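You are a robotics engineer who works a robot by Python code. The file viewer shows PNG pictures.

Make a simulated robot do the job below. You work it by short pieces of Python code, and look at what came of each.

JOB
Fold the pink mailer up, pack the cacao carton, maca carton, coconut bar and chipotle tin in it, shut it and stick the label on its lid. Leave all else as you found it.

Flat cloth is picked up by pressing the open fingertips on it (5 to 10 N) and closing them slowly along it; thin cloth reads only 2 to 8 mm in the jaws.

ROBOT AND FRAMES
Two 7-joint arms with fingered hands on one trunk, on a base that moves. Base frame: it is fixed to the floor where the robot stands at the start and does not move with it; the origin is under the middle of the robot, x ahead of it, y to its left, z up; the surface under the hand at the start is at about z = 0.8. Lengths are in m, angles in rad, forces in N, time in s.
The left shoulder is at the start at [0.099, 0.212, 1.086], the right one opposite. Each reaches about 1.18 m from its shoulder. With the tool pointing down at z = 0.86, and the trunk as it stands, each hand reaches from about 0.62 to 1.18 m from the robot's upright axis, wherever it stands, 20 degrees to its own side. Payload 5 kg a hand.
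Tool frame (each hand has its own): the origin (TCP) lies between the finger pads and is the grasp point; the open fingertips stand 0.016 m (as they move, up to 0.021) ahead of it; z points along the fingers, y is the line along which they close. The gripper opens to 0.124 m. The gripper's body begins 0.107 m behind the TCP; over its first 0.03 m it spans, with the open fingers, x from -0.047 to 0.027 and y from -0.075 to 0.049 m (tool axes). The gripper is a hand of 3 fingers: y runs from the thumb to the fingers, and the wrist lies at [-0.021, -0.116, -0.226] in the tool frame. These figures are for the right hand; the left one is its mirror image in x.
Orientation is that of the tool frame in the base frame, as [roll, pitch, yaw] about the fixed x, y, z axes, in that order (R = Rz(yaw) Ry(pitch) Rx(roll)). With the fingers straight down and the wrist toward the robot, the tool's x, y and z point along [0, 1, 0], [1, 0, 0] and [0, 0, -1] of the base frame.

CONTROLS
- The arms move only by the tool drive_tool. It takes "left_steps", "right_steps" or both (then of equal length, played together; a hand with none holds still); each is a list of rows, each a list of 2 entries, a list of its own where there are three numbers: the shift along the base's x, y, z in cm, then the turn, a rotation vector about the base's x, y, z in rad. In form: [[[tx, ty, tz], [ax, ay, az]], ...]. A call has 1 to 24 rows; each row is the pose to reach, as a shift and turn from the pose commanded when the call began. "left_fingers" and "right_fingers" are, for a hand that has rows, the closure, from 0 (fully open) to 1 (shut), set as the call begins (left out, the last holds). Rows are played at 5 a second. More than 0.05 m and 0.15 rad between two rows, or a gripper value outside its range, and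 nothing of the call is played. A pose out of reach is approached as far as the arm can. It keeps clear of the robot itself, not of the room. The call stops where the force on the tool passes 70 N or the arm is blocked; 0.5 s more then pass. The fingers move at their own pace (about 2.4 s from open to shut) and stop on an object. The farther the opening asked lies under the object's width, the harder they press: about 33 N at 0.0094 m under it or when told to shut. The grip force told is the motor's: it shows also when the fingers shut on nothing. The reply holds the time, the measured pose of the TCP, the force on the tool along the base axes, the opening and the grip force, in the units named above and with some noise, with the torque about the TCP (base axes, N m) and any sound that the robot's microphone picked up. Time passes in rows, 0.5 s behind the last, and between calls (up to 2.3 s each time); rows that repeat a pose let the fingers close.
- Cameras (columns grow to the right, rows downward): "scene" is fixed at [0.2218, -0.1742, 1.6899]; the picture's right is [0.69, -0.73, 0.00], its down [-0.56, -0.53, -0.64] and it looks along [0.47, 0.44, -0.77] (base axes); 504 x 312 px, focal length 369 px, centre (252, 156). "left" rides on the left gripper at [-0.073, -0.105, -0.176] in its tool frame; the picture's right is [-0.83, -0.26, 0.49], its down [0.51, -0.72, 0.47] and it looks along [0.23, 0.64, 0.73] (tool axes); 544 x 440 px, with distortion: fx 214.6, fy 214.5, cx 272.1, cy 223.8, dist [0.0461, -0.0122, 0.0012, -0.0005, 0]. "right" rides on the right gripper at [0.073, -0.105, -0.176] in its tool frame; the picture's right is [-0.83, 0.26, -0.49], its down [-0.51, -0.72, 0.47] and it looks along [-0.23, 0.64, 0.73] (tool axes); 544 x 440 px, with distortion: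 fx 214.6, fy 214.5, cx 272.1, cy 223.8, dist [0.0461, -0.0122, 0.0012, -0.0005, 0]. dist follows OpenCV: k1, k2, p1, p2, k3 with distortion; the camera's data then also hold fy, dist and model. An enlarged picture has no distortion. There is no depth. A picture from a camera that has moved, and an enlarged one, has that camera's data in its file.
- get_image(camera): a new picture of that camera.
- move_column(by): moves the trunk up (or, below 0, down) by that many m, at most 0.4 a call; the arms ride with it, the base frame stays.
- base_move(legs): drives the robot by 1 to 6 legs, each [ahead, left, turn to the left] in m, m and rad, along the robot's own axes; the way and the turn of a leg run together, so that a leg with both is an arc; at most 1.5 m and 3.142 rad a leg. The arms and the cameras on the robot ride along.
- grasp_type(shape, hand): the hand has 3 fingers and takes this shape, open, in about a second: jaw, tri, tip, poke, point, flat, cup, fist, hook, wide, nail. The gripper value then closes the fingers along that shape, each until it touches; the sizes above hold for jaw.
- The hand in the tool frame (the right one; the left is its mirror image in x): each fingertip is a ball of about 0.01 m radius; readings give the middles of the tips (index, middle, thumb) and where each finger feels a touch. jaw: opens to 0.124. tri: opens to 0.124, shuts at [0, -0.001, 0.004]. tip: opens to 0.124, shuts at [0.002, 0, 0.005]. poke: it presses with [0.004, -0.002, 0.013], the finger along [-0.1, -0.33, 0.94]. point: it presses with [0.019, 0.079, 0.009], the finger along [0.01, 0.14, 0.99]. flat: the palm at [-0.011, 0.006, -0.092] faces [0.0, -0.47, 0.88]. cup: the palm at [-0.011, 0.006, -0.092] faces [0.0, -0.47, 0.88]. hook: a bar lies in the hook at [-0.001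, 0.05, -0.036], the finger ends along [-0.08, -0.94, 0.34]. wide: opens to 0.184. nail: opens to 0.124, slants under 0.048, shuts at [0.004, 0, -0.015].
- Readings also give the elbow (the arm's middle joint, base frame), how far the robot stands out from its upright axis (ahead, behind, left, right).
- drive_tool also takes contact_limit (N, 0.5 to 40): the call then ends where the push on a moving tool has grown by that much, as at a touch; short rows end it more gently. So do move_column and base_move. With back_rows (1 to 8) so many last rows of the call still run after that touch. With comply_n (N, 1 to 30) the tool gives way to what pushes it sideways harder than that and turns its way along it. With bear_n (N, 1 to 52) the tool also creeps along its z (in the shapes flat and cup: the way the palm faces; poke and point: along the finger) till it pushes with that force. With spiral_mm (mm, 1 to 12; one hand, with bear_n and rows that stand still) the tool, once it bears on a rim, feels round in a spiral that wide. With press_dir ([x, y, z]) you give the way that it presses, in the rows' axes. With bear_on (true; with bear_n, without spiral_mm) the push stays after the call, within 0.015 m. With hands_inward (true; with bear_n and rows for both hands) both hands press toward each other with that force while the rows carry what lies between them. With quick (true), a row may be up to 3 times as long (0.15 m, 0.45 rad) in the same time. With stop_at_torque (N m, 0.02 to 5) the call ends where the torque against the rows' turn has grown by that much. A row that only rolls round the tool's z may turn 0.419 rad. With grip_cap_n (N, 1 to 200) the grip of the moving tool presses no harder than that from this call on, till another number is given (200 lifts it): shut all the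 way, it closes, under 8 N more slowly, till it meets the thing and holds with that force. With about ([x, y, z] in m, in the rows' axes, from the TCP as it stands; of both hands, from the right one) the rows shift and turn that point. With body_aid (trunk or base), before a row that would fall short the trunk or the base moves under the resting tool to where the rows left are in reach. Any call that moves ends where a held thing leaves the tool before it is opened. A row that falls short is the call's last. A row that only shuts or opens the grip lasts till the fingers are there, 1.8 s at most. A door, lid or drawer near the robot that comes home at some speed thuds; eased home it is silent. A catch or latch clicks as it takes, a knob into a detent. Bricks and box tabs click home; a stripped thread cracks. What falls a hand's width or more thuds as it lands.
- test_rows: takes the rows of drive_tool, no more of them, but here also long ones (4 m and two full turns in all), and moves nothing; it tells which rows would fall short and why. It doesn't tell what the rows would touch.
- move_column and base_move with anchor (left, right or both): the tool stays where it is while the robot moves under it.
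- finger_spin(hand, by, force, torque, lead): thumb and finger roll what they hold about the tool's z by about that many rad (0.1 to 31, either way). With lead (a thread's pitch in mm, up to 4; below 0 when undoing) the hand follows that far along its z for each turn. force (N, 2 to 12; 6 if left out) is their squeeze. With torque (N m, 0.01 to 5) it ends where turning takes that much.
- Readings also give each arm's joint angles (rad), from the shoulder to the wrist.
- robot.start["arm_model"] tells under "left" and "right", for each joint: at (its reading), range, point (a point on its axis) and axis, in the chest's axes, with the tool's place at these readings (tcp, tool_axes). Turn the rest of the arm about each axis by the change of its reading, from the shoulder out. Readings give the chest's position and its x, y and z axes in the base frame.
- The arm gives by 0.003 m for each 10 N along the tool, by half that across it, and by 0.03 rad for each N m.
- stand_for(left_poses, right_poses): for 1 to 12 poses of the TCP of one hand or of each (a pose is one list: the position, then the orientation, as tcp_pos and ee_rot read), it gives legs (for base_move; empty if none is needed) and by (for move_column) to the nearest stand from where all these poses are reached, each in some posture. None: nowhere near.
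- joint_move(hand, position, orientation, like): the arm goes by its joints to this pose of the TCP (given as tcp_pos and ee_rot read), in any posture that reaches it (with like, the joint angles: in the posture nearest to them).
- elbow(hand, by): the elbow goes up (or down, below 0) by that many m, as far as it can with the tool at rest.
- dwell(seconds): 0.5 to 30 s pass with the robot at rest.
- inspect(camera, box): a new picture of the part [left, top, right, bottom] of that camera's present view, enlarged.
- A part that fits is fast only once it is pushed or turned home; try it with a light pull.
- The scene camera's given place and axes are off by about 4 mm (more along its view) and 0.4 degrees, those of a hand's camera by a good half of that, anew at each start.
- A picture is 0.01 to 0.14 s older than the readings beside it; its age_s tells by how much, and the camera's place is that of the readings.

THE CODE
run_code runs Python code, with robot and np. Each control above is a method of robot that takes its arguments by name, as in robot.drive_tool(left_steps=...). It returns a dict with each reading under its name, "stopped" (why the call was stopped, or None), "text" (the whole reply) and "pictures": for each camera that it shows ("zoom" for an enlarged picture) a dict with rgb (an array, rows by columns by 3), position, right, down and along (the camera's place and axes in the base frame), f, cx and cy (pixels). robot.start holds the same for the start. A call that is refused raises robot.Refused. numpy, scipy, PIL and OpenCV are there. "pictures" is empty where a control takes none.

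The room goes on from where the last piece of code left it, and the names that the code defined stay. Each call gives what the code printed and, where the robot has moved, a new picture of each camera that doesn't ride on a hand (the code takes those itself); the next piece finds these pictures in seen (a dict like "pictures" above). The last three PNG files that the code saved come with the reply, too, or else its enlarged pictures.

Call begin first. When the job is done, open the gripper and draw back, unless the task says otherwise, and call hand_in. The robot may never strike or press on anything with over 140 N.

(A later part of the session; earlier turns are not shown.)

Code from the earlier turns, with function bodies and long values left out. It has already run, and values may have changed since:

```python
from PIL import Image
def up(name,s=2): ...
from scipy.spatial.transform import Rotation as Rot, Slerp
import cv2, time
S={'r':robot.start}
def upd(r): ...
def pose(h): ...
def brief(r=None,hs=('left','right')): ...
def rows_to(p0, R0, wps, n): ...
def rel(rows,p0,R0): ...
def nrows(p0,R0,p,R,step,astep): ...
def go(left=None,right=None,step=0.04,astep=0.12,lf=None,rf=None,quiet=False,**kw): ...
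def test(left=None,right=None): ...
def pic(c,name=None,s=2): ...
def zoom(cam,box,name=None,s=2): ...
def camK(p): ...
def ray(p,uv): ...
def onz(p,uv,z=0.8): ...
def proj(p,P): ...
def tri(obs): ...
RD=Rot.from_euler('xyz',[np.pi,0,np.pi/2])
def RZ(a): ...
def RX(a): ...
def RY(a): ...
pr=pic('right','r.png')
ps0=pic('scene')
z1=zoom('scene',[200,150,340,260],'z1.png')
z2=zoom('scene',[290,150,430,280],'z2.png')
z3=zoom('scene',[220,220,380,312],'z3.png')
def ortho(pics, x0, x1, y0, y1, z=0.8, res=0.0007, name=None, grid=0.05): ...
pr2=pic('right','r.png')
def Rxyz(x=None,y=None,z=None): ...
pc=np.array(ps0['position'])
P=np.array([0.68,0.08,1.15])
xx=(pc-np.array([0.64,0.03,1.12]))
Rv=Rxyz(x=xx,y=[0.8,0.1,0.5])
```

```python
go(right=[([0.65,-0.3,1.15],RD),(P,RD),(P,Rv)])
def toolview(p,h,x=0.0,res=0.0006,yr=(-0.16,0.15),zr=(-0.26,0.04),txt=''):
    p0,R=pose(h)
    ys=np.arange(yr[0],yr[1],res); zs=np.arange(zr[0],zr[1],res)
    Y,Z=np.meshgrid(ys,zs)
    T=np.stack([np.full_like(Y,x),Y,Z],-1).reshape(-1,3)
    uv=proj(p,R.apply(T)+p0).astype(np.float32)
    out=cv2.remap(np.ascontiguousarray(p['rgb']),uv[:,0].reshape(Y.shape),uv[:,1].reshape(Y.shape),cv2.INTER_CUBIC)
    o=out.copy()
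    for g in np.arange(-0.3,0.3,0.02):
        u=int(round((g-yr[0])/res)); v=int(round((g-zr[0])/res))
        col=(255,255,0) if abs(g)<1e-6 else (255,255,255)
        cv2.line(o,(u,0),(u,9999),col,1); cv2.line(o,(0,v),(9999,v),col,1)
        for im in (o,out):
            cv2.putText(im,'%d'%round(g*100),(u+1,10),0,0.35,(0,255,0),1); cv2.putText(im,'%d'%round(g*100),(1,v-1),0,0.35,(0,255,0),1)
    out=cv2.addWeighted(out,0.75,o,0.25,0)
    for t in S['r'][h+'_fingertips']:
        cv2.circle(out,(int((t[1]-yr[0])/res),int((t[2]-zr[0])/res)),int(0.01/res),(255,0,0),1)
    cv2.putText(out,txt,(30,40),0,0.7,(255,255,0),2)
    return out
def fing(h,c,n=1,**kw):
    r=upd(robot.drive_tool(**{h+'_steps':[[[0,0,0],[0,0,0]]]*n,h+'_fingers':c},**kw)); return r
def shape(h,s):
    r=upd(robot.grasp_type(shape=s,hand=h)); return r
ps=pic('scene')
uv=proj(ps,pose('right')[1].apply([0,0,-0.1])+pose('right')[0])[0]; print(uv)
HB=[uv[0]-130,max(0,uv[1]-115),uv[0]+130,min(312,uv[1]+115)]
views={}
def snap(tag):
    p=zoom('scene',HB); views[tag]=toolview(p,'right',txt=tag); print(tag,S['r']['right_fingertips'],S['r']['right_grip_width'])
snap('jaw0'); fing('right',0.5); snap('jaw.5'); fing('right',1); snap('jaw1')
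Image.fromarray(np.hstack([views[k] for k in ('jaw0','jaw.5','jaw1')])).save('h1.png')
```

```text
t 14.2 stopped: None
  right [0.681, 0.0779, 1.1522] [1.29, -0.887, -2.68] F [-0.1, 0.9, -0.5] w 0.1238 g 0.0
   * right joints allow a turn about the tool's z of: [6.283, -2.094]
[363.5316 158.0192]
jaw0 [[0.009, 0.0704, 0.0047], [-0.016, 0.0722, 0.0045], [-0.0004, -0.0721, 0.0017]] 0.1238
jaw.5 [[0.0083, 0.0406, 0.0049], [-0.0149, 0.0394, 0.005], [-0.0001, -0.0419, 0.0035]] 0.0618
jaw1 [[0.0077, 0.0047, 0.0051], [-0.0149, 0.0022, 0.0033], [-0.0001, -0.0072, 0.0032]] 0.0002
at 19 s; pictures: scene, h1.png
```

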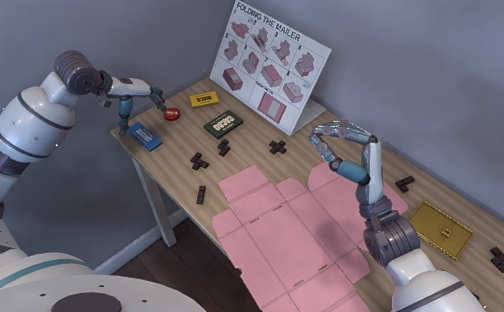

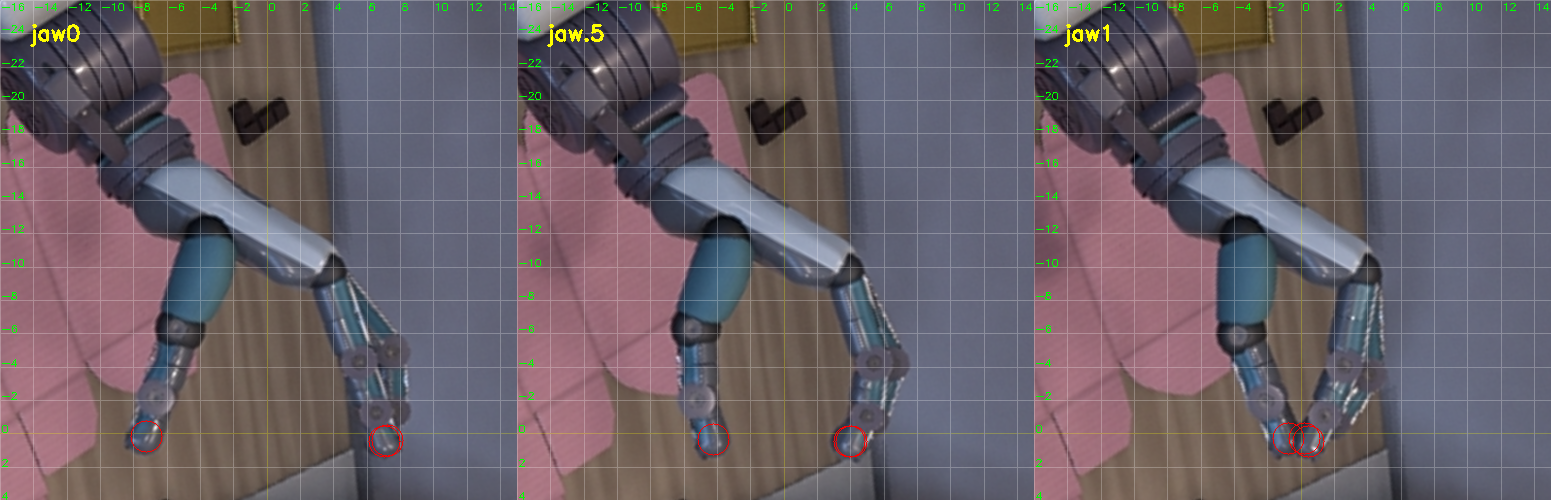

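```python
fing('right',0)
for s,cs in (('nail',(0.5,0.7,1.0)),('point',()),('poke',()),('flat',(0.5,)),('hook',(0.5,)),('wide',(0.5,)),('tip',(1.0,)),('fist',())):
    shape('right',s); snap(s+'0')
    for c in cs:
        fing('right',c); snap(s+str(c))
    if cs: fing('right',0)
def sheet(keys,name):
    ims=[views[k] for k in keys]
    while len(ims)%3: ims.append(ims[0]*0)
    Image.fromarray(np.vstack([np.hstack(ims[i:i+3]) for i in range(0,len(ims),3)])).save(name)
sheet(['nail0','nail0.5','nail0.7','nail1.0','point0','poke0'],'h1.png')
sheet(['flat0','flat0.5','hook0','hook0.5','wide0','wide0.5'],'h2.png')
sheet(['tip0','tip1.0','fist0'],'h3.png')
```

```text
nail0 [[0.0013, 0.071, 0.0032], [-0.0127, -0.0038, -0.0506], [0.0005, -0.0714, 0.002]] 0.1107
nail0.5 [[0.0015, 0.0406, -0.0034], [-0.0118, -0.0042, -0.0572], [0.0015, -0.0418, -0.0043]] 0.0618
nail0.7 [[0.0042, 0.027, -0.0153], [-0.0126, -0.0031, -0.0585], [0.0031, -0.0293, -0.0178]] 0.0374
nail1.0 [[0.0059, 0.0074, -0.0138], [-0.0128, -0.0041, -0.0565], [0.0035, -0.0087, -0.0157]] 0.0
point0 [[0.0173, 0.074, 0.0029], [-0.013, -0.0093, -0.065], [0.0241, 0.0401, -0.0318]] 0.0
poke0 [[0.0062, -0.0048, 0.0016], [-0.0134, -0.0038, -0.0539], [0.0232, 0.0064, -0.0447]] 0.0
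flat0 [[0.0144, 0.1142, -0.0249], [-0.0151, 0.1263, -0.0202], [0.0563, 0.0672, -0.0581]] 0.119
flat0.5 [[0.0159, 0.1183, -0.0294], [-0.0149, 0.131, -0.0234], [0.0513, 0.0688, -0.0578]] 0.119
hook0 [[0.0122, 0.0427, -0.0184], [-0.0149, 0.0474, -0.0109], [0.0618, 0.0605, -0.0508]] 0.04
hook0.5 [[0.0108, 0.0139, -0.0396], [-0.0138, 0.0159, -0.0341], [0.0568, 0.0608, -0.0521]] 0.0198
wide0 [[0.0087, 0.1001, -0.0188], [-0.0158, 0.0998, -0.0174], [0.0079, -0.0956, -0.0118]] 0.154
wide0.5 [[0.0079, 0.055, 0.0053], [-0.0146, 0.0548, 0.0049], [0.0001, -0.0558, 0.0038]] 0.0925
tip0 [[0.0001, 0.0728, 0.0018], [-0.0124, -0.0037, -0.0543], [0.0015, -0.0729, 0.0019]] 0.1241
tip1.0 [[0.0049, 0.0049, 0.0043], [-0.0125, -0.0053, -0.0579], [-0.0004, -0.0105, 0.0023]] 0.0
fist0 [[0.0089, -0.0073, -0.0694], [-0.014, -0.0084, -0.0666], [0.0265, 0.0245, -0.0239]] 0.0
at 67 s; pictures: scene, h1.png, h2.png, h3.png
```

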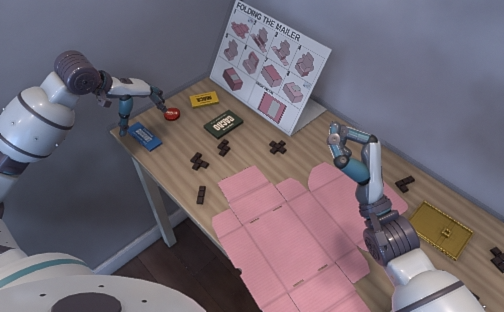

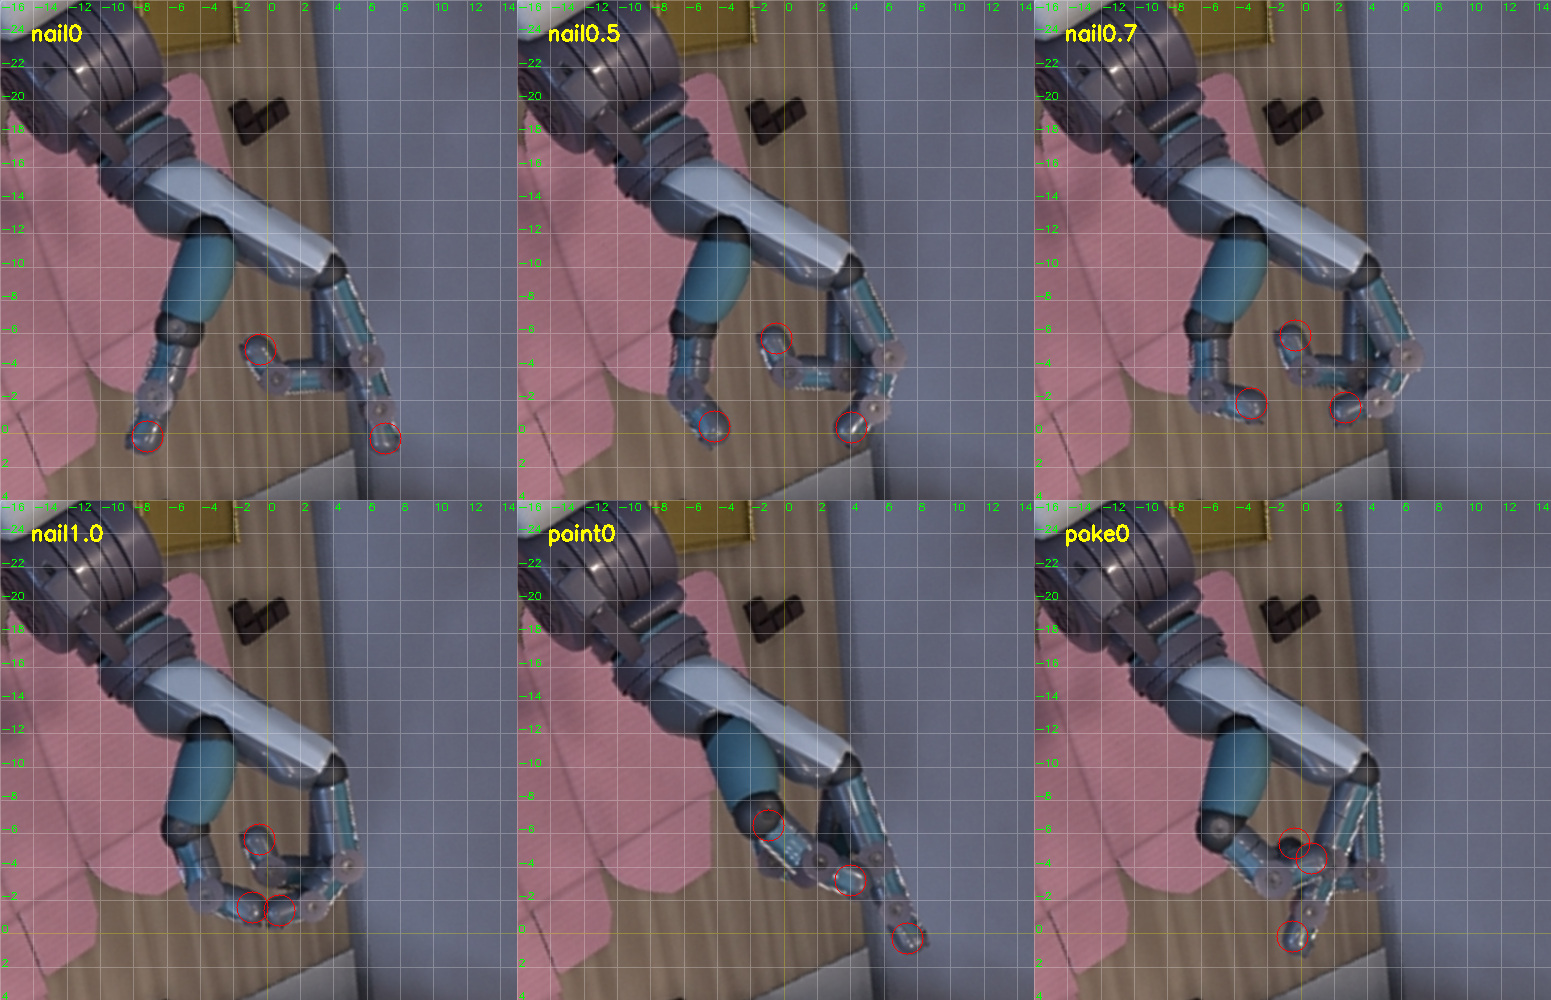

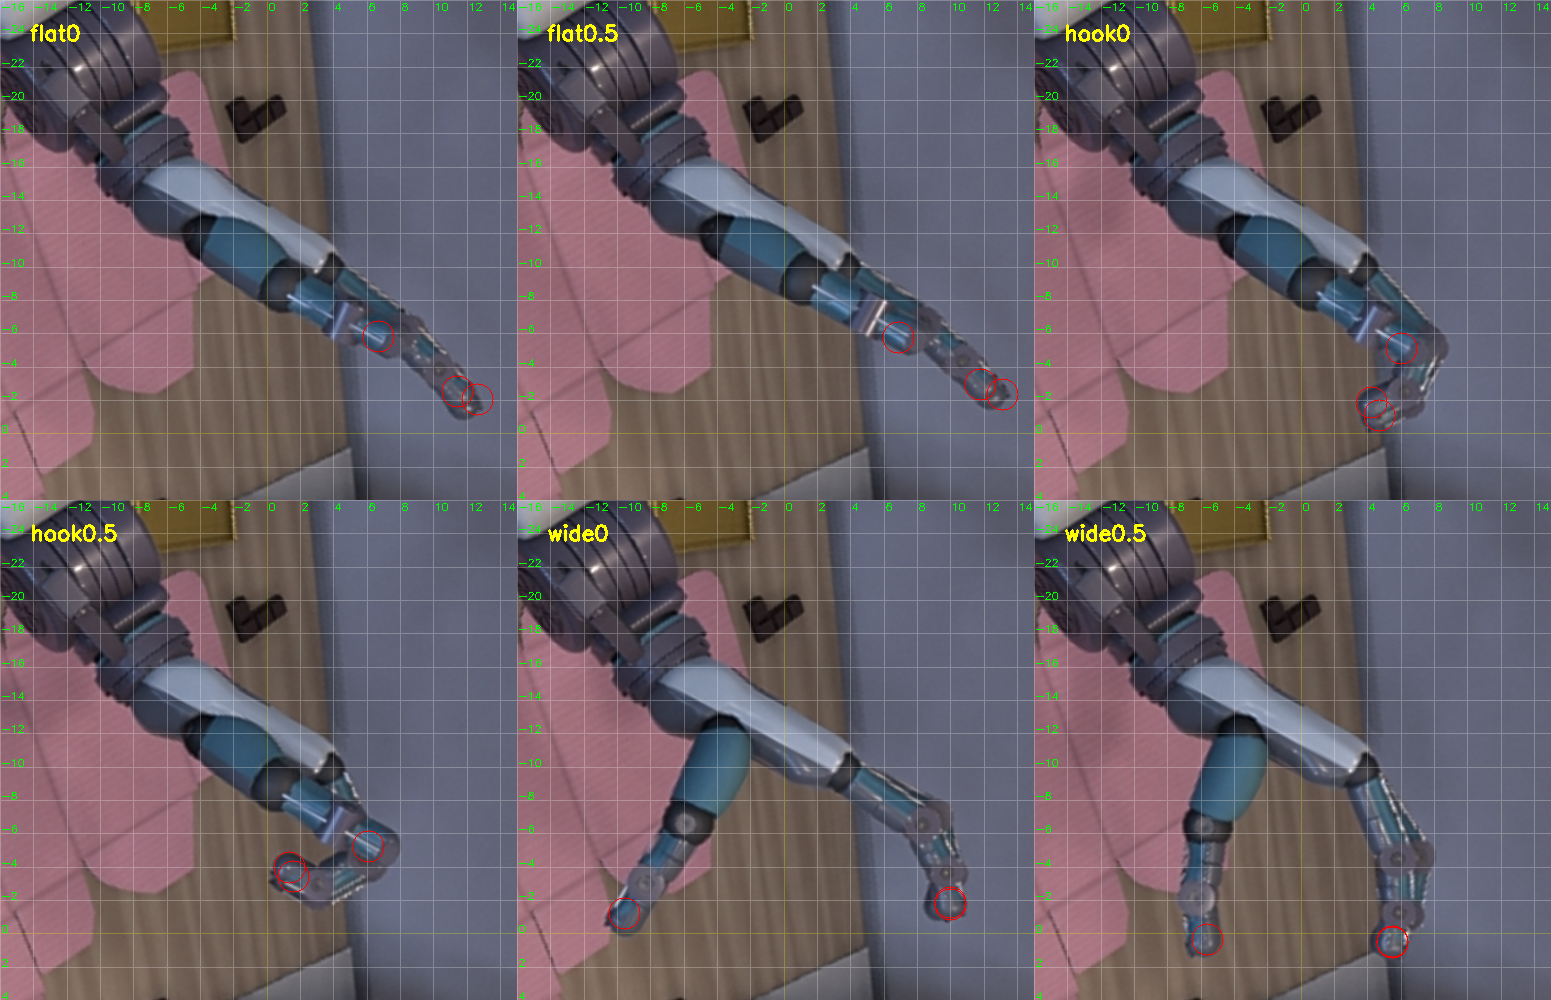

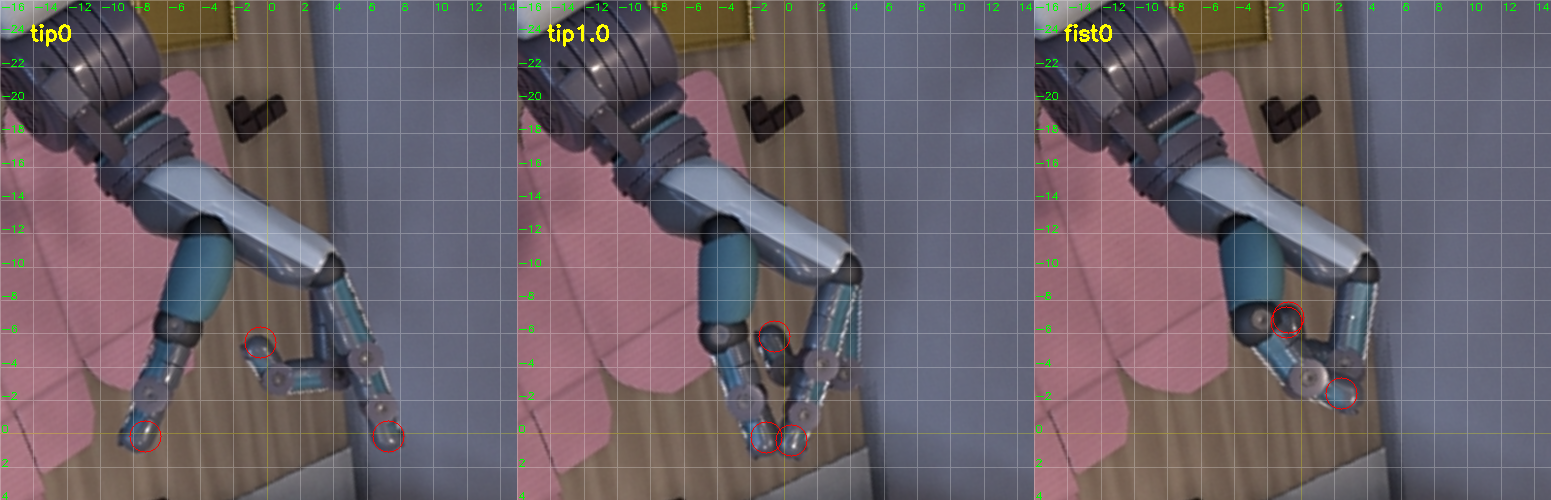

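```python
shape('right','jaw')
go(right=([0.72,-0.2,1.1],RD),left=([0.62,0.55,1.1],RD))
r=upd(robot.base_move(legs=[[-0.17,0.05,0]])); brief(r); print(r['robot x, y, heading'])
# blank in own frame
c0=np.mean([[0.5653,0.1853],[0.7065,0.1474],[0.5093,-0.0197],[0.6504,-0.0582]],axis=0); th0=-15.2
def orthoB(pics,c,th,u0,u1,v0,v1,z,res,name=None,grid=0.02):
    us=np.arange(u1,u0,-res); vs=np.arange(v1,v0,-res)
    V,U=np.meshgrid(vs,us)
    P=RZ(th).apply(np.stack([U,V,0*U],-1).reshape(-1,3))+[c[0],c[1],z]
    out=np.zeros(U.shape+(3,),np.uint8)
    for p in pics:
        K,d,M,cc=camK(p)
        Xc=(P-cc)@M.T
        xn=Xc[:,0]/Xc[:,2]; yn=Xc[:,1]/Xc[:,2]; r2=xn**2+yn**2
        k=1+d[0]*r2+d[1]*r2**2
        xd=xn*k+2*d[2]*xn*yn+d[3]*(r2+2*xn**2); yd=yn*k+d[2]*(r2+2*yn**2)+2*d[3]*xn*yn
        u=(K[0,0]*xd+K[0,2]).reshape(U.shape).astype(np.float32); v=(K[1,1]*yd+K[1,2]).reshape(U.shape).astype(np.float32)
        H,W=p['rgb'].shape[:2]
        ok=(u>=0)&(u<=W-1)&(v>=0)&(v<=H-1)&(Xc[:,2].reshape(U.shape)>0)&(r2.reshape(U.shape)<3.2)
        im=cv2.remap(np.ascontiguousarray(p['rgb']),u,v,cv2.INTER_CUBIC); out[ok]=im[ok]
    if grid:
        o=out.copy()
        for g in np.arange(np.ceil(u0/grid)*grid,u1,grid):
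            v=int(round((u1-g)/res)); cv2.line(o,(0,v),(9999,v),(255,255,255),1)
            for im in (o,out): cv2.putText(im,'%d'%round(g*1000),(2,v-2),0,0.35,(0,255,255),1)
        for g in np.arange(np.ceil(v0/grid)*grid,v1,grid):
            u=int(round((v1-g)/res)); cv2.line(o,(u,0),(u,9999),(255,255,255),1)
            for im in (o,out): cv2.putText(im,'%d'%round(g*1000),(u+2,12),0,0.35,(0,255,255),1)
        out=cv2.addWeighted(out,0.85,o,0.15,0)
    if name: Image.fromarray(out).save(name)
    return out
o=orthoB([ps0,z2,z3,z1],c0,th0,-0.17,0.37,-0.2,0.3,0.802,0.0004,'o.png')
```

```text
t 71.0 stopped: None
  left [0.5939, 0.5826, 0.9972] [-3.141, 0.001, 1.571] F [-0.2, -0.1, 0.1] w 0.1237 g 0.1
  right [0.696, -0.0367, 1.1301] [2.513, -0.915, 2.313] F [0.5, 0.2, -0.1] w 0.1237 g 0.1
   * right hand out of reach, approached as far as the arm can: row 7 (row 7: joint 1 at its end (1 is at the shoulder); short by 0.008 m and 0.052 rad)
   * left joints allow a turn about the tool's z of: [3.142, -3.142]
   * right joints allow a turn about the tool's z of: [0.0, -2.618]
t 73.2 stopped: None
  left [0.4251, 0.6326, 0.9973] [-3.141, 0.001, 1.571] F [-0.5, -0.1, -0.7] w 0.1237 g 0.0
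  right [0.5265, 0.0133, 1.1298] [2.513, -0.915, 2.313] F [0.1, -0.6, 0.2] w 0.1237 g 0.0
[-0.1695, 0.0517, 0.001]
at 73 s; pictures: scene, o.png
```

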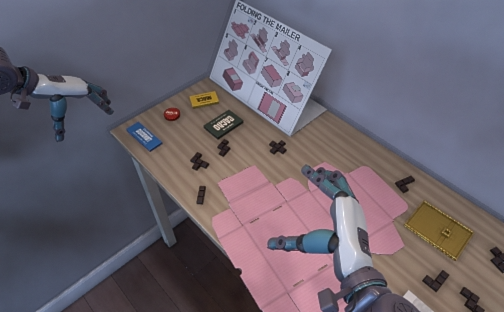

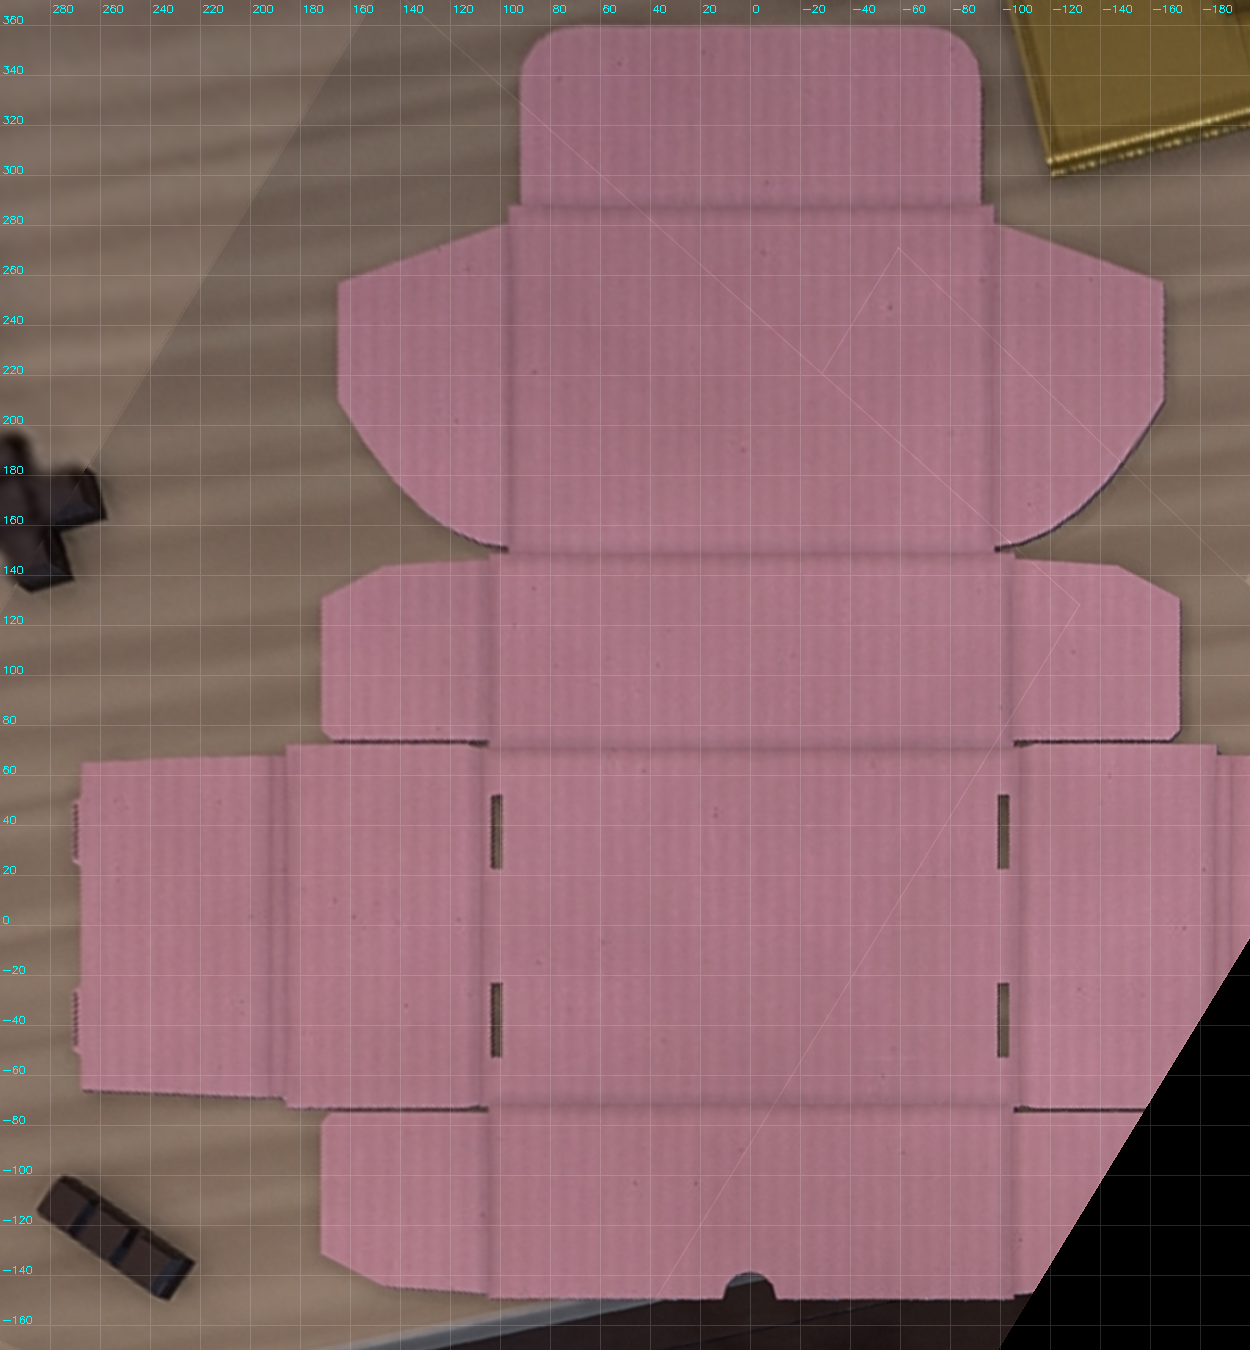

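```python
AM={h:{k:np.array(v,float) for k,v in robot.start['arm_model'][h].items()} for h in ('left','right')}
def chest():
    r=S['r']; return np.array(r['chest position']), np.array(r['chest axes']).T
def rod(a,t):
    x,y,z=a; K=np.array([[0,-z,y],[z,0,-x],[-y,x,0]]); return np.eye(3)+np.sin(t)*K+(1-np.cos(t))*K@K
for h in AM: AM[h]['axis']/=np.linalg.norm(AM[h]['axis'],axis=1,keepdims=True)
def fk(h,q,ch=None):
    m=AM[h]; cp,cR=ch or chest()
    R=cR.copy(); t=cp.copy(); pts=[];axs=[]
    for i in range(7):
        pts.append(R@m['point'][i]+t); axs.append(R@m['axis'][i])
        Ri=rod(m['axis'][i],q[i]-m['at'][i]); ti=m['point'][i]-Ri@m['point'][i]
        t=R@ti+t; R=R@Ri
    return R@m['tcp']+t, R@m['tool_axes'].T, np.array(pts), np.array(axs)
def ik(h,p,R,q0,ch=None,it=60,center=0.0):
    m=AM[h]; q=np.array(q0,float); lo,hi=m['range'].T; lo=lo+0.03; hi=hi-0.03; Rm=R.as_matrix(); ch=ch or chest()
    for k in range(it):
        pp,RR,pts,axs=fk(h,q,ch)
        e=np.r_[p-pp,0.3*Rot.from_matrix(Rm@RR.T).as_rotvec()]
        if np.linalg.norm(e)<2e-4 and (center==0 or k>25): break
        J=np.r_[np.cross(axs,pp-pts).T,0.3*axs.T]
        free=np.ones(7)
        for _ in range(2):
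            Jf=J*free; Jp=Jf.T@np.linalg.inv(Jf@Jf.T+1e-4*np.eye(6))
            dq=Jp@e
            if center:
                g=-((q-(lo+hi)/2)/((hi-lo)/2))**5*center*free
                dq+=(np.eye(7)-Jp@Jf)@g
            free=np.where(((q<=lo)&(dq<0))|((q>=hi)&(dq>0)),0,free)
        s=min(1,0.4/np.abs(dq).max()) if np.abs(dq).max()>0 else 1
        q=np.clip(q+dq*s,lo,hi)
    return q,np.linalg.norm(e)
def margin(h,q):
    lo,hi=AM[h]['range'].T; return float(np.min(np.minimum(q-lo,hi-q)))
def iks(h,p,R,n=20,ch=None,seed=0,show=True):
    rng=np.random.default_rng(seed); lo,hi=AM[h]['range'].T; out=[]
    for i in range(n):
        q,e=ik(h,np.array(p,float),R,rng.uniform(lo,hi)*0.8,ch,center=0.15)
        if e<2e-3 and not any(np.abs(q-o).max()<0.4 for o in out): out.append(q)
    out.sort(key=lambda q:-margin(h,q))
    if show:
        for q in out: 
            pts=fk(h,q,ch)[2]; print(np.round(q,2),'m%.2f'%margin(h,q),'elbow',np.round(pts[3],2),'wrist',np.round(pts[5],2))
    return out
def Q(h): return np.array(S['r'][h+'_joint angles'])
for h in ('left','right'):
    p,R,pts,ax=fk(h,Q(h)); print(h,Q(h),p,pose(h)[0],(Rot.from_matrix(R)*pose(h)[1].inv()).magnitude(),pts[3],S['r'][h+'_elbow'])
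print(chest())
for h,y in (('left',0.12),('right',0.0)):
    for yaw in (-60,-15,30,75):
        print(h,yaw); iks(h,[0.6,y,0.82],RZ(yaw)*RD)
```

```text
left [ 0.499  1.319  0.672  1.988  1.358 -1.529  0.255] [0.4246 0.6318 0.9965] [0.4251 0.6326 0.9973] 0.0008907778758950397 [-0.0547  0.7299  0.9809] [-0.0583, 0.7316, 0.979]
right [ 2.964  1.005 -2.244  2.124 -2.25  -0.03  -1.208] [0.5264 0.0136 1.1306] [0.5265 0.0133 1.1298] 0.002408873072657947 [ 0.1498 -0.5512  1.2573] [0.1513, -0.5508, 1.2582]
(array([-0.0853,  0.0493,  1.0932]), array([[ 0.8045, -0.0001,  0.594 ],
       [ 0.0002,  1.    ,  0.    ],
       [-0.594 ,  0.0001,  0.8045]]))
left -60
[ 1.4   0.39 -0.44  1.79  1.02 -1.66 -0.29] m0.35 elbow [0.27 0.43 0.78] wrist [0.56 0.23 1.05]
[-0.75  2.37  1.25  1.79  1.71 -0.71 -0.09] m0.20 elbow [0.29 0.57 1.14] wrist [0.56 0.23 1.05]
[ 1.44  0.46 -0.53  1.79 -2.06  1.59  2.89] m0.11 elbow [0.27 0.46 0.8 ] wrist [0.56 0.23 1.05]
[ 2.78  0.56 -2.47  1.79 -0.83  0.34  2.71] m0.10 elbow [0.3  0.5  1.28] wrist [0.56 0.23 1.05]
[-0.41  2.54  0.75  1.79 -0.98  0.4   2.82] m0.03 elbow [0.3  0.51 1.26] wrist [0.56 0.23 1.05]
left -15
[ 2.12  0.77 -1.54  1.96 -2.19  1.2  -2.1 ] m0.55 elbow [0.3  0.57 1.05] wrist [0.49 0.17 1.05]
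[ 1.77  0.7  -1.1   1.96 -2.31  1.43 -2.29] m0.55 elbow [0.29 0.55 0.93] wrist [0.49 0.17 1.05]
[ 2.18  0.77 -1.62  1.96  0.97 -1.16  1.07] m0.55 elbow [0.3  0.57 1.07] wrist [0.49 0.17 1.05]
[ 1.42  0.45 -0.62  1.96  0.59 -1.69  0.54] m0.31 elbow [0.26 0.45 0.79] wrist [0.49 0.17 1.05]
[-0.67  2.42  1.16  1.96  1.04 -0.96  1.21] m0.14 elbow [0.3  0.55 1.17] wrist [0.49 0.17 1.05]
[ 1.22 -0.   -0.2   1.96  0.15 -1.89  0.04] m0.12 elbow [0.23 0.25 0.7 ] wrist [0.49 0.17 1.05]
left 30
[ 2.41  0.56 -1.89  1.92  1.04 -1.53  1.94] m0.48 elbow [0.35 0.49 1.15] wrist [0.49 0.08 1.05]
[ 2.17  0.6  -1.6   1.92 -2.24  1.7  -1.32] m0.30 elbow [0.35 0.5  1.06] wrist [0.49 0.08 1.05]
[ 1.2  -0.26 -0.2   1.92 -0.6  -1.95  0.41] m0.06 elbow [0.2  0.13 0.71] wrist [0.49 0.08 1.05]
[ 1.2  -0.23 -0.22  1.92  2.57  1.97 -2.71] m0.04 elbow [0.21 0.14 0.71] wrist [0.49 0.08 1.05]
left 75
[ 2.45  0.37 -1.96  1.68 -1.72  1.8  -0.58] m0.21 elbow [0.38 0.4  1.18] wrist [0.55 0.01 1.05]
[ 2.4   0.38 -1.9   1.68  1.37 -1.85  2.56] m0.16 elbow [0.38 0.41 1.16] wrist [0.55 0.01 1.05]
right -60
[ 2.4   0.39 -1.89  1.75 -1.88  1.77 -0.77] m0.23 elbow [ 0.38 -0.31  1.16] wrist [0.52 0.09 1.05]
[ 2.34  0.41 -1.82  1.75  1.21 -1.83  2.35] m0.18 elbow [ 0.38 -0.32  1.13] wrist [0.52 0.09 1.05]
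right -15
[ 2.14  0.62 -1.57  1.94  0.86 -1.57  1.59] m0.44 elbow [ 0.34 -0.41  1.05] wrist [0.48 0.01 1.05]
[ 1.99  0.61 -1.38  1.94 -2.37  1.67 -1.64] m0.34 elbow [ 0.34 -0.41  1.  ] wrist [0.48 0.01 1.05]
[ 1.66  0.49 -0.99  1.94  0.53 -1.86  1.24] m0.14 elbow [ 0.31 -0.36  0.87] wrist [0.48 0.01 1.05]
[ 1.19 -0.22 -0.21  1.94 -0.41 -1.92  0.27] m0.09 elbow [ 0.21 -0.05  0.7 ] wrist [0.48 0.01 1.05]
[ 1.2  -0.17 -0.25  1.94  2.78  1.94 -2.82] m0.07 elbow [ 0.21 -0.07  0.7 ] wrist [0.48 0.01 1.05]
[-0.84  2.54  1.38  1.94  0.94 -1.46  1.68] m0.03 elbow [ 0.34 -0.41  1.11] wrist [0.48 0.01 1.05]
right 30
[ 2.25  0.76 -1.7   1.92  1.11 -0.97  0.8 ] m0.59 elbow [ 0.3  -0.47  1.09] wrist [ 0.51 -0.08  1.05]
[ 1.72  0.67 -1.03  1.92  0.94 -1.34  0.56] m0.59 elbow [ 0.29 -0.44  0.91] wrist [ 0.51 -0.08  1.05]
[ 2.41  0.73 -1.91  1.92 -1.99  0.85 -2.27] m0.56 elbow [ 0.3  -0.46  1.15] wrist [ 0.51 -0.08  1.05]
[ 1.79  0.7  -1.12  1.92 -2.17  1.29 -2.54] m0.46 elbow [ 0.29 -0.45  0.94] wrist [ 0.51 -0.08  1.05]
[ 1.26  0.06 -0.24  1.92  0.38 -1.85 -0.07] m0.15 elbow [ 0.24 -0.18  0.71] wrist [ 0.51 -0.08  1.05]
[-0.55  2.48  1.    1.92  1.19 -0.7   0.96] m0.09 elbow [ 0.31 -0.43  1.21] wrist [ 0.51 -0.08  1.05]
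right 75
[ 1.49  0.42 -0.57  1.7   1.22 -1.61 -0.48] m0.39 elbow [ 0.29 -0.34  0.81] wrist [ 0.59 -0.12  1.05]
[ 2.6   0.62 -2.21  1.7  -0.84  0.59  2.45] m0.35 elbow [ 0.31 -0.42  1.22] wrist [ 0.59 -0.12  1.05]
[ 1.57  0.52 -0.71  1.7  -1.82  1.5   2.69] m0.31 elbow [ 0.29 -0.38  0.85] wrist [ 0.59 -0.12  1.05]
[ 1.83  0.68 -1.12  1.7  -1.59  1.21  2.73] m0.27 elbow [ 0.3  -0.44  0.95] wrist [ 0.59 -0.12  1.05]
[-0.81  2.42  1.32  1.7   1.94 -0.8  -0.49] m0.15 elbow [ 0.31 -0.45  1.12] wrist [ 0.59 -0.12  1.05]
[-0.52  2.54  0.89  1.7  -0.79  0.57  2.41] m0.03 elbow [ 0.31 -0.41  1.23] wrist [ 0.59 -0.12  1.05]
at 73 s; pictures: none, as the robot has not moved
```

```python
BOX=dict(x=c0[0],y=c0[1],th=th0,z=0.801)
ANG={k:0.0 for k in 'F B FL FR BL BR L WL WR T SL SR TL TR IL IR'.split()}
def mir(P): return [(u,-v) for u,v in P]
_ear=[(74,104.5),(146,104.5),(144,147),(131,172),(78,172),(74,168)]
_wing=[(151,96.5),(280,96.5),(257,165.5),(210,165.5),(178,142),(160,121)]
PAN={ # name: parent, hinge point(u,v), outward dir, polygon
 'floor':(None,None,None,[(-71.5,-108),(71.5,-108),(71.5,108),(-71.5,108)]),
 'F':('floor',(-71.5,0),(-1,0),[(-71.5,-104.5),(-71.5,104.5),(-149.5,104.5),(-149.5,-104.5)]),
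 'B':('floor',(71.5,0),(1,0),[(71.5,-104.5),(71.5,104.5),(149,104.5),(149,-104.5)]),
 'FL':('F',(0,104.5),(0,1),[(-u,v) for u,v in _ear]),'FR':('F',(0,-104.5),(0,-1),[(-u,-v) for u,v in _ear]),
 'BL':('B',(0,104.5),(0,1),_ear),'BR':('B',(0,-104.5),(0,-1),mir(_ear)),
 'L':('B',(149,0),(1,0),[(149,-96.5),(149,96.5),(287.5,96.5),(287.5,-96.5)]),
 'WL':('L',(0,96.5),(0,1),_wing),'WR':('L',(0,-96.5),(0,-1),mir(_wing)),
 'T':('L',(287.5,0),(1,0),[(287.5,-92),(287.5,92),(340,92),(354,86),(360,72),(360,-72),(354,-86),(340,-92)]),
}
for s,n in ((1,'L'),(-1,'R')):
    PAN['S'+n]=('floor',(0,108*s),(0,s),[(-72.5,108*s),(72.5,108*s),(72.5,185.5*s),(-72.5,185.5*s)])
    PAN['T'+n]=('S'+n,(0,185.5*s),(0,s),[(-68.5,185.5*s),(68.5,185.5*s),(68.5,192*s),(-68.5,192*s)])
    PAN['I'+n]=('T'+n,(0,192*s),(0,s),[(-68.5,192*s),(68.5,192*s),(66,267.5*s),(-66,267.5*s)])
def boxT(box=None):
    b=box or BOX; T=np.eye(4); R=RZ(b['th'])*RY(b.get('pitch',0))*RX(b.get('roll',0)); T[:3,:3]=R.as_matrix(); T[:3,3]=[b['x'],b['y'],b['z']]; return T
def panT(n,ang=None,box=None):
    ang=ang or ANG
    par,hp,od,poly=PAN[n]
    if par is None: return boxT(box)
    ax=np.cross([od[0],od[1],0],[0,0,1.]); R=rod(ax,np.radians(ang[n])); h=np.array([hp[0],hp[1],0])/1000
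    T=np.eye(4);T[:3,:3]=R;T[:3,3]=h-R@h
    return panT(par,ang,box)@T
def PP(n,u,v,w=0,ang=None,box=None):
    return (panT(n,ang,box)@np.array([u/1000,v/1000,w/1000,1]))[:3]
def Bp(u,v,w=0): return PP('floor',u,v,w)
def toB(p): return (np.linalg.inv(boxT())@np.r_[p,1])[:3]*1000
def BR(): return RZ(BOX['th'])
def polyW(n,ang=None,box=None):
    T=panT(n,ang,box); P=np.array([[u/1000,v/1000,0,1] for u,v in PAN[n][3]]); return (P@T.T)[:,:3]
def overlay(p,name,s=2,ang=None,box=None,only=None,pts=None):
    im=cv2.resize(np.ascontiguousarray(p['rgb']),None,fx=s,fy=s,interpolation=cv2.INTER_CUBIC)
    K,d,M,c=camK(p)
    for n in (only or PAN):
        W=polyW(n,ang,box)
        for a,b in zip(W,np.roll(W,-1,0)):
            seg=a+(b-a)*np.linspace(0,1,8)[:,None]
            Xc=(seg-c)@M.T
            if (Xc[:,2]<0.02).any() or (np.hypot(Xc[:,0],Xc[:,1])/Xc[:,2]>1.9).any(): continue
            uv=(proj(p,seg)+0.5)*s-0.5
            cv2.polylines(im,[np.round(uv*8).astype(np.int32)],False,(0,255,0),1,cv2.LINE_AA,3)
    for q in (pts if pts is not None else []):
        uv=(proj(p,q)[0]+0.5)*s-0.5; cv2.circle(im,(int(uv[0]),int(uv[1])),4,(255,255,0),1)
    if name: Image.fromarray(im).save(name)
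    return im
def tips(h):
    p,R=pose(h); return R.apply(S['r'][h+'_fingertips'])+p
def jm(h,p,R,like=None):
    a=dict(hand=h,position=[float(x) for x in p],orientation=[float(x) for x in R.as_euler('xyz')])
    if like is not None: a['like']=[float(x) for x in like]
    r=upd(robot.joint_move(**a)); brief(r,[h]); print('  q',Q(h)); return r
print('left'); iks('left',Bp(30,0,20),BR()*RZ(-90)*RD)
print('left'); iks('left',Bp(30,0,20),BR()*RZ(-70)*RD)
for pitch in (0,20,35):
  for yaw in (0,30):
    R=BR()*RZ(yaw)*RY(-pitch)*RD; tp=np.array([-0.015,0.128,-0.022])
    print('right flat',pitch,yaw); iks('right',Bp(-150,-80,-15)-R.apply(tp),R)
```

```text
left
[ 2.22  0.51 -1.66  1.35 -0.96  1.17  1.99] m0.75 elbow [0.37 0.46 1.08] wrist [0.69 0.16 1.05]
[ 1.83  0.43 -1.01  1.35 -1.45  1.53  2.13] m0.48 elbow [0.35 0.43 0.93] wrist [0.69 0.16 1.05]
[ 1.72  0.34 -0.78  1.35  1.52 -1.67 -1.  ] m0.33 elbow [0.35 0.4  0.89] wrist [0.69 0.16 1.05]
left
[ 1.89  0.54 -1.16  1.5   1.65 -1.26 -0.64] m0.75 elbow [0.34 0.48 0.96] wrist [0.65 0.17 1.05]
[ 2.08  0.59 -1.45  1.5  -1.29  1.09  2.46] m0.54 elbow [0.35 0.5  1.03] wrist [0.65 0.17 1.05]
[ 1.71  0.45 -0.86  1.5  -1.69  1.46  2.5 ] m0.51 elbow [0.33 0.44 0.89] wrist [0.65 0.17 1.05]
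[ 2.47  0.52 -2.06  1.5  -0.77  0.77  2.23] m0.49 elbow [0.35 0.47 1.18] wrist [0.65 0.17 1.05]
[ 1.57  0.3  -0.58  1.5   1.24 -1.66 -0.69] m0.34 elbow [0.32 0.38 0.83] wrist [0.65 0.17 1.05]
right flat 0 0
[ 2.31  0.36 -1.93  2.45 -2.2   1.76 -0.75] m0.06 elbow [ 0.39 -0.3   1.12] wrist [0.21 0.08 0.99]
[ 2.23  0.38 -1.86  2.45  0.9  -1.84  2.33] m0.06 elbow [ 0.39 -0.31  1.08] wrist [0.21 0.08 0.99]
[ 0.6  -0.34 -0.63  2.45 -0.84 -1.95  0.25] m0.06 elbow [-0.06  0.02  0.64] wrist [0.21 0.08 0.99]
[ 0.63 -0.31 -0.64  2.45  2.33  1.98 -2.86] m0.03 elbow [-0.05  0.01  0.63] wrist [0.21 0.08 0.99]
right flat 0 30
right flat 20 0
[ 2.47 -0.01 -2.32  2.43 -2.34  1.84 -0.31] m0.08 elbow [ 0.4  -0.13  1.18] wrist [0.15 0.1  0.89]
[ 0.42 -0.13 -0.75  2.43 -0.96 -1.5   0.52] m0.08 elbow [-0.15 -0.07  0.62] wrist [0.15 0.1  0.89]
[ 0.57  0.02 -0.85  2.43  2.25  1.68 -2.48] m0.08 elbow [-0.08 -0.14  0.6 ] wrist [0.15 0.1  0.89]
[ 2.32  0.11 -2.22  2.43  0.7  -1.98  2.67] m0.03 elbow [ 0.41 -0.19  1.12] wrist [0.15 0.1  0.89]
right flat 20 30
right flat 35 0
[ 0.6   0.21 -0.97  2.33 -1.06 -1.53  0.96] m0.18 elbow [-0.07 -0.23  0.61] wrist [0.14 0.1  0.81]
[ 0.28 -0.07 -0.72  2.33 -1.17 -1.12  0.75] m0.18 elbow [-0.21 -0.11  0.63] wrist [0.14 0.1  0.81]
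[ 0.48  0.13 -0.88  2.33  2.04  1.39 -2.26] m0.18 elbow [-0.12 -0.2   0.61] wrist [0.14 0.1  0.81]
right flat 35 30
at 73 s; pictures: none, as the robot has not moved
```

```python
cp,cR=chest()
for dx in (-0.15,-0.22):
  ch=(cp+[dx,0,0],cR); print('== dx',dx)
  print('left'); iks('left',Bp(30,0,20),BR()*RZ(-70)*RD,ch=ch,n=8)
  for pitch,yaw in ((20,15),(20,35),(0,15)):
    R=BR()*RZ(yaw)*RY(-pitch)*RD; tp=np.array([-0.015,0.128,-0.022])
    print('right flat',pitch,yaw); iks('right',Bp(-150,-80,-15)-R.apply(tp),R,ch=ch,n=10)
```

```text
== dx -0.15
left
[ 1.9   0.19 -0.82  0.82 -1.72  1.48  2.12] m0.52 elbow [0.24 0.33 0.96] wrist [0.65 0.17 1.05]
[ 1.78 -0.2   0.23  0.82  0.35 -1.83 -1.3 ] m0.18 elbow [0.22 0.17 0.92] wrist [0.65 0.17 1.05]
[ 2.46 -0.37  2.42  0.82 -1.64 -1.38 -1.87] m0.03 elbow [0.23 0.11 1.17] wrist [0.65 0.17 1.05]
right flat 20 15
[ 0.71 -0.01 -0.48  2.29 -0.39 -1.44  0.35] m0.22 elbow [-0.15 -0.14  0.61] wrist [0.14 0.02 0.89]
[ 2.31  0.49 -2.18  2.29 -2.83  1.53 -1.02] m0.04 elbow [ 0.22 -0.36  1.11] wrist [0.14 0.02 0.89]
[-1.1   2.54  1.24  2.29  0.22 -1.6   1.85] m0.03 elbow [ 0.19 -0.41  1.  ] wrist [0.14 0.02 0.89]
[ 0.85  0.21 -0.64  2.29  2.83  1.53 -2.53] m0.03 elbow [-0.09 -0.24  0.63] wrist [0.14 0.02 0.89]
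right flat 20 35
[ 0.7   0.08 -0.26  2.32  0.13 -1.36  0.  ] m0.19 elbow [-0.16 -0.19  0.61] wrist [ 0.16 -0.08  0.89]
[-0.82  2.38  0.93  2.32  0.09 -1.09  1.83] m0.19 elbow [ 0.15 -0.47  1.1 ] wrist [ 0.16 -0.08  0.89]
right flat 0 15
[ 1.81  0.63 -1.38  2.24 -2.5   1.69 -1.67] m0.27 elbow [ 0.16 -0.42  0.93] wrist [0.2  0.02 0.99]
[ 0.92 -0.14 -0.38  2.24 -0.28 -1.94  0.22] m0.06 elbow [-0.05 -0.08  0.64] wrist [0.2  0.02 0.99]
[-0.84  2.54  1.24  2.24  0.8  -1.41  1.79] m0.03 elbow [ 0.19 -0.41  1.11] wrist [0.2  0.02 0.99]
[ 0.91 -0.18 -0.37  2.24  2.83  1.93 -2.96] m0.03 elbow [-0.06 -0.07  0.64] wrist [0.2  0.02 0.99]
== dx -0.22
left
right flat 20 15
[ 0.83 -0.01 -0.44  2.14 -0.32 -1.4   0.37] m0.37 elbow [-0.16 -0.14  0.62] wrist [0.14 0.02 0.89]
[ 2.22  0.55 -2.04  2.14 -2.83  1.42 -1.2 ] m0.03 elbow [ 0.14 -0.39  1.07] wrist [0.14 0.02 0.89]
[-1.08  2.54  1.28  2.14  0.26 -1.46  1.79] m0.03 elbow [ 0.12 -0.41  1.01] wrist [0.14 0.02 0.89]
[ 0.85  0.02 -0.46  2.14  2.83  1.42 -2.74] m0.03 elbow [-0.16 -0.16  0.62] wrist [0.14 0.02 0.89]
right flat 20 35
[ 0.82  0.07 -0.24  2.16  0.17 -1.33 -0.01] m0.35 elbow [-0.17 -0.19  0.62] wrist [ 0.16 -0.08  0.89]
[-0.78  2.42  0.92  2.16  0.15 -0.94  1.83] m0.14 elbow [ 0.09 -0.46  1.12] wrist [ 0.16 -0.08  0.89]
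right flat 0 15
[ 1.84  0.61 -1.36  2.08 -2.48  1.59 -1.77] m0.38 elbow [ 0.1  -0.41  0.94] wrist [0.2  0.02 0.99]
[ 1.04 -0.1  -0.36  2.08 -0.19 -1.88  0.27] m0.12 elbow [-0.07 -0.1   0.66] wrist [0.2  0.02 0.99]
[-0.9   2.54  1.33  2.08  0.82 -1.35  1.63] m0.03 elbow [ 0.12 -0.41  1.08] wrist [0.2  0.02 0.99]
at 73 s; pictures: none, as the robot has not moved
```

```python
thumb=np.array([0,-0.036,0.0035])
for dx in (-0.1,):
  ch=(cp+[dx,0,0],cR); print('== dx',dx)
  print('left'); iks('left',Bp(30,0,20),BR()*RZ(-70)*RD,ch=ch,n=8)
  for pitch,yaw,pt in ((50,0,(-140,-80,-15)),(50,25,(-140,-80,-15)),(20,25,(-120,-80,40)),(0,25,(-30,-80,60))):
    R=BR()*RZ(yaw)*RY(-pitch)*RD
    print('right jaw',pitch,yaw); iks('right',Bp(*pt)-R.apply(thumb),R,ch=ch,n=12)
```

```text
== dx -0.1
left
[ 1.82  0.29 -0.83  1.1  -1.71  1.49  2.27] m0.52 elbow [0.27 0.37 0.93] wrist [0.65 0.17 1.05]
[ 1.65 -0.02 -0.18  1.1   0.8  -1.83 -1.04] m0.18 elbow [0.25 0.24 0.86] wrist [0.65 0.17 1.05]
right jaw 50 0
[ 0.77 -0.03 -0.53  2.15 -0.95 -1.08  0.69] m0.36 elbow [-0.08 -0.13  0.61] wrist [0.23 0.06 0.87]
[ 0.95  0.21 -0.74  2.15  2.27  1.33 -2.23] m0.36 elbow [ 0.   -0.24  0.64] wrist [0.23 0.06 0.87]
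[ 1.83  0.54 -1.69  2.15 -0.36 -1.91  1.67] m0.10 elbow [ 0.23 -0.38  0.92] wrist [0.23 0.06 0.87]
right jaw 50 25
[ 0.86  0.33 -0.56  2.23 -0.38 -0.9   0.67] m0.28 elbow [-0.04 -0.3   0.64] wrist [ 0.23 -0.04  0.87]
[ 0.69 -0.06 -0.28  2.23 -0.16 -0.78  0.08] m0.28 elbow [-0.11 -0.13  0.61] wrist [ 0.23 -0.04  0.87]
[ 1.2   0.65 -0.98  2.23  2.68  1.1  -1.96] m0.18 elbow [ 0.06 -0.43  0.76] wrist [ 0.23 -0.04  0.87]
[ 1.92  0.76 -1.79  2.23  2.73  1.36 -1.39] m0.13 elbow [ 0.19 -0.47  0.97] wrist [ 0.23 -0.04  0.87]
[-0.93  2.47  1.02  2.23 -0.35 -1.46  1.99] m0.09 elbow [ 0.23 -0.43  1.07] wrist [ 0.23 -0.04  0.87]
right jaw 20 25
[ 1.52  0.57 -0.89  2.12  0.34 -1.48  0.9 ] m0.39 elbow [ 0.17 -0.4   0.83] wrist [ 0.32 -0.03  1.03]
[ 1.13  0.02 -0.33  2.12  0.   -1.6   0.2 ] m0.39 elbow [ 0.09 -0.16  0.68] wrist [ 0.32 -0.03  1.03]
[ 1.79  0.69 -1.21  2.12 -2.71  1.38 -1.99] m0.15 elbow [ 0.19 -0.44  0.93] wrist [ 0.32 -0.03  1.03]
[-0.63  2.48  1.1   2.12  0.54 -1.09  1.71] m0.08 elbow [ 0.22 -0.43  1.18] wrist [ 0.32 -0.03  1.03]
right jaw 0 25
[ 2.3   0.62 -1.68  1.69 -2.05  1.13 -2.1 ] m0.67 elbow [ 0.24 -0.41  1.11] wrist [ 0.48 -0.04  1.09]
[ 1.94  0.57 -1.18  1.69 -2.26  1.4  -2.29] m0.60 elbow [ 0.24 -0.39  0.98] wrist [ 0.48 -0.04  1.09]
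[ 2.4   0.6  -1.82  1.69  1.15 -1.05  1.09] m0.56 elbow [ 0.24 -0.4   1.15] wrist [ 0.48 -0.04  1.09]
[ 1.42 -0.06 -0.2   1.69  0.07 -1.82  0.08] m0.18 elbow [ 0.19 -0.12  0.77] wrist [ 0.48 -0.04  1.09]
[-0.76  2.54  1.35  1.7   1.14 -1.07  1.08] m0.03 elbow [ 0.24 -0.41  1.15] wrist [ 0.48 -0.04  1.09]
at 73 s; pictures: none, as the robot has not moved
```

```python
r=upd(robot.base_move(legs=[[-0.10,0,0]])); print(r['robot x, y, heading'])
Rr=BR()*RZ(25)*RY(-20)*RD
p=np.array([0.45,-0.1,1.05]); q,e=ik('right',p,Rr,[1.52,0.57,-0.89,2.12,0.34,-1.48,0.9],center=0.1); print(q,e)
jm('right',p,Rr,q)
Rl=BR()*RZ(-70)*RD
p=Bp(30,60,200); q,e=ik('left',p,Rl,[1.89,0.54,-1.16,1.5,1.65,-1.26,-0.64],center=0.1); print(q,e)
jm('left',p,Rl,q)
pl=pic('left');overlay(pl,'l.png');pr=pic('right');overlay(pr,'r.png')
```

```text
[-0.2693, 0.049, -0.001]
[ 1.8621  0.8731 -0.794   2.2527  0.844  -1.5593  0.9144] 2.2258909522355846e-05
t 80.6 stopped: None
  right [0.4506, -0.1007, 1.0499] [2.79, 0.0, 1.744] F [0.6, -0.4, -0.2] w 0.1237 g 0.1
  q [ 2.028  0.962 -1.016  2.257  0.885 -1.438  1.011]
[ 2.1618  0.3815 -1.0899  0.9725  1.7791 -1.5269 -0.8778] 1.3374367096699365e-05
t 86.9 stopped: None
  left [0.6513, 0.114, 1.001] [3.141, -0.001, 0.088] F [0.1, -0.5, 0.2] w 0.1237 g 0.1
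  q [ 2.164  0.384 -1.089  0.977  1.778 -1.527 -0.871]
at 87 s; pictures: scene, l.png, r.png
```

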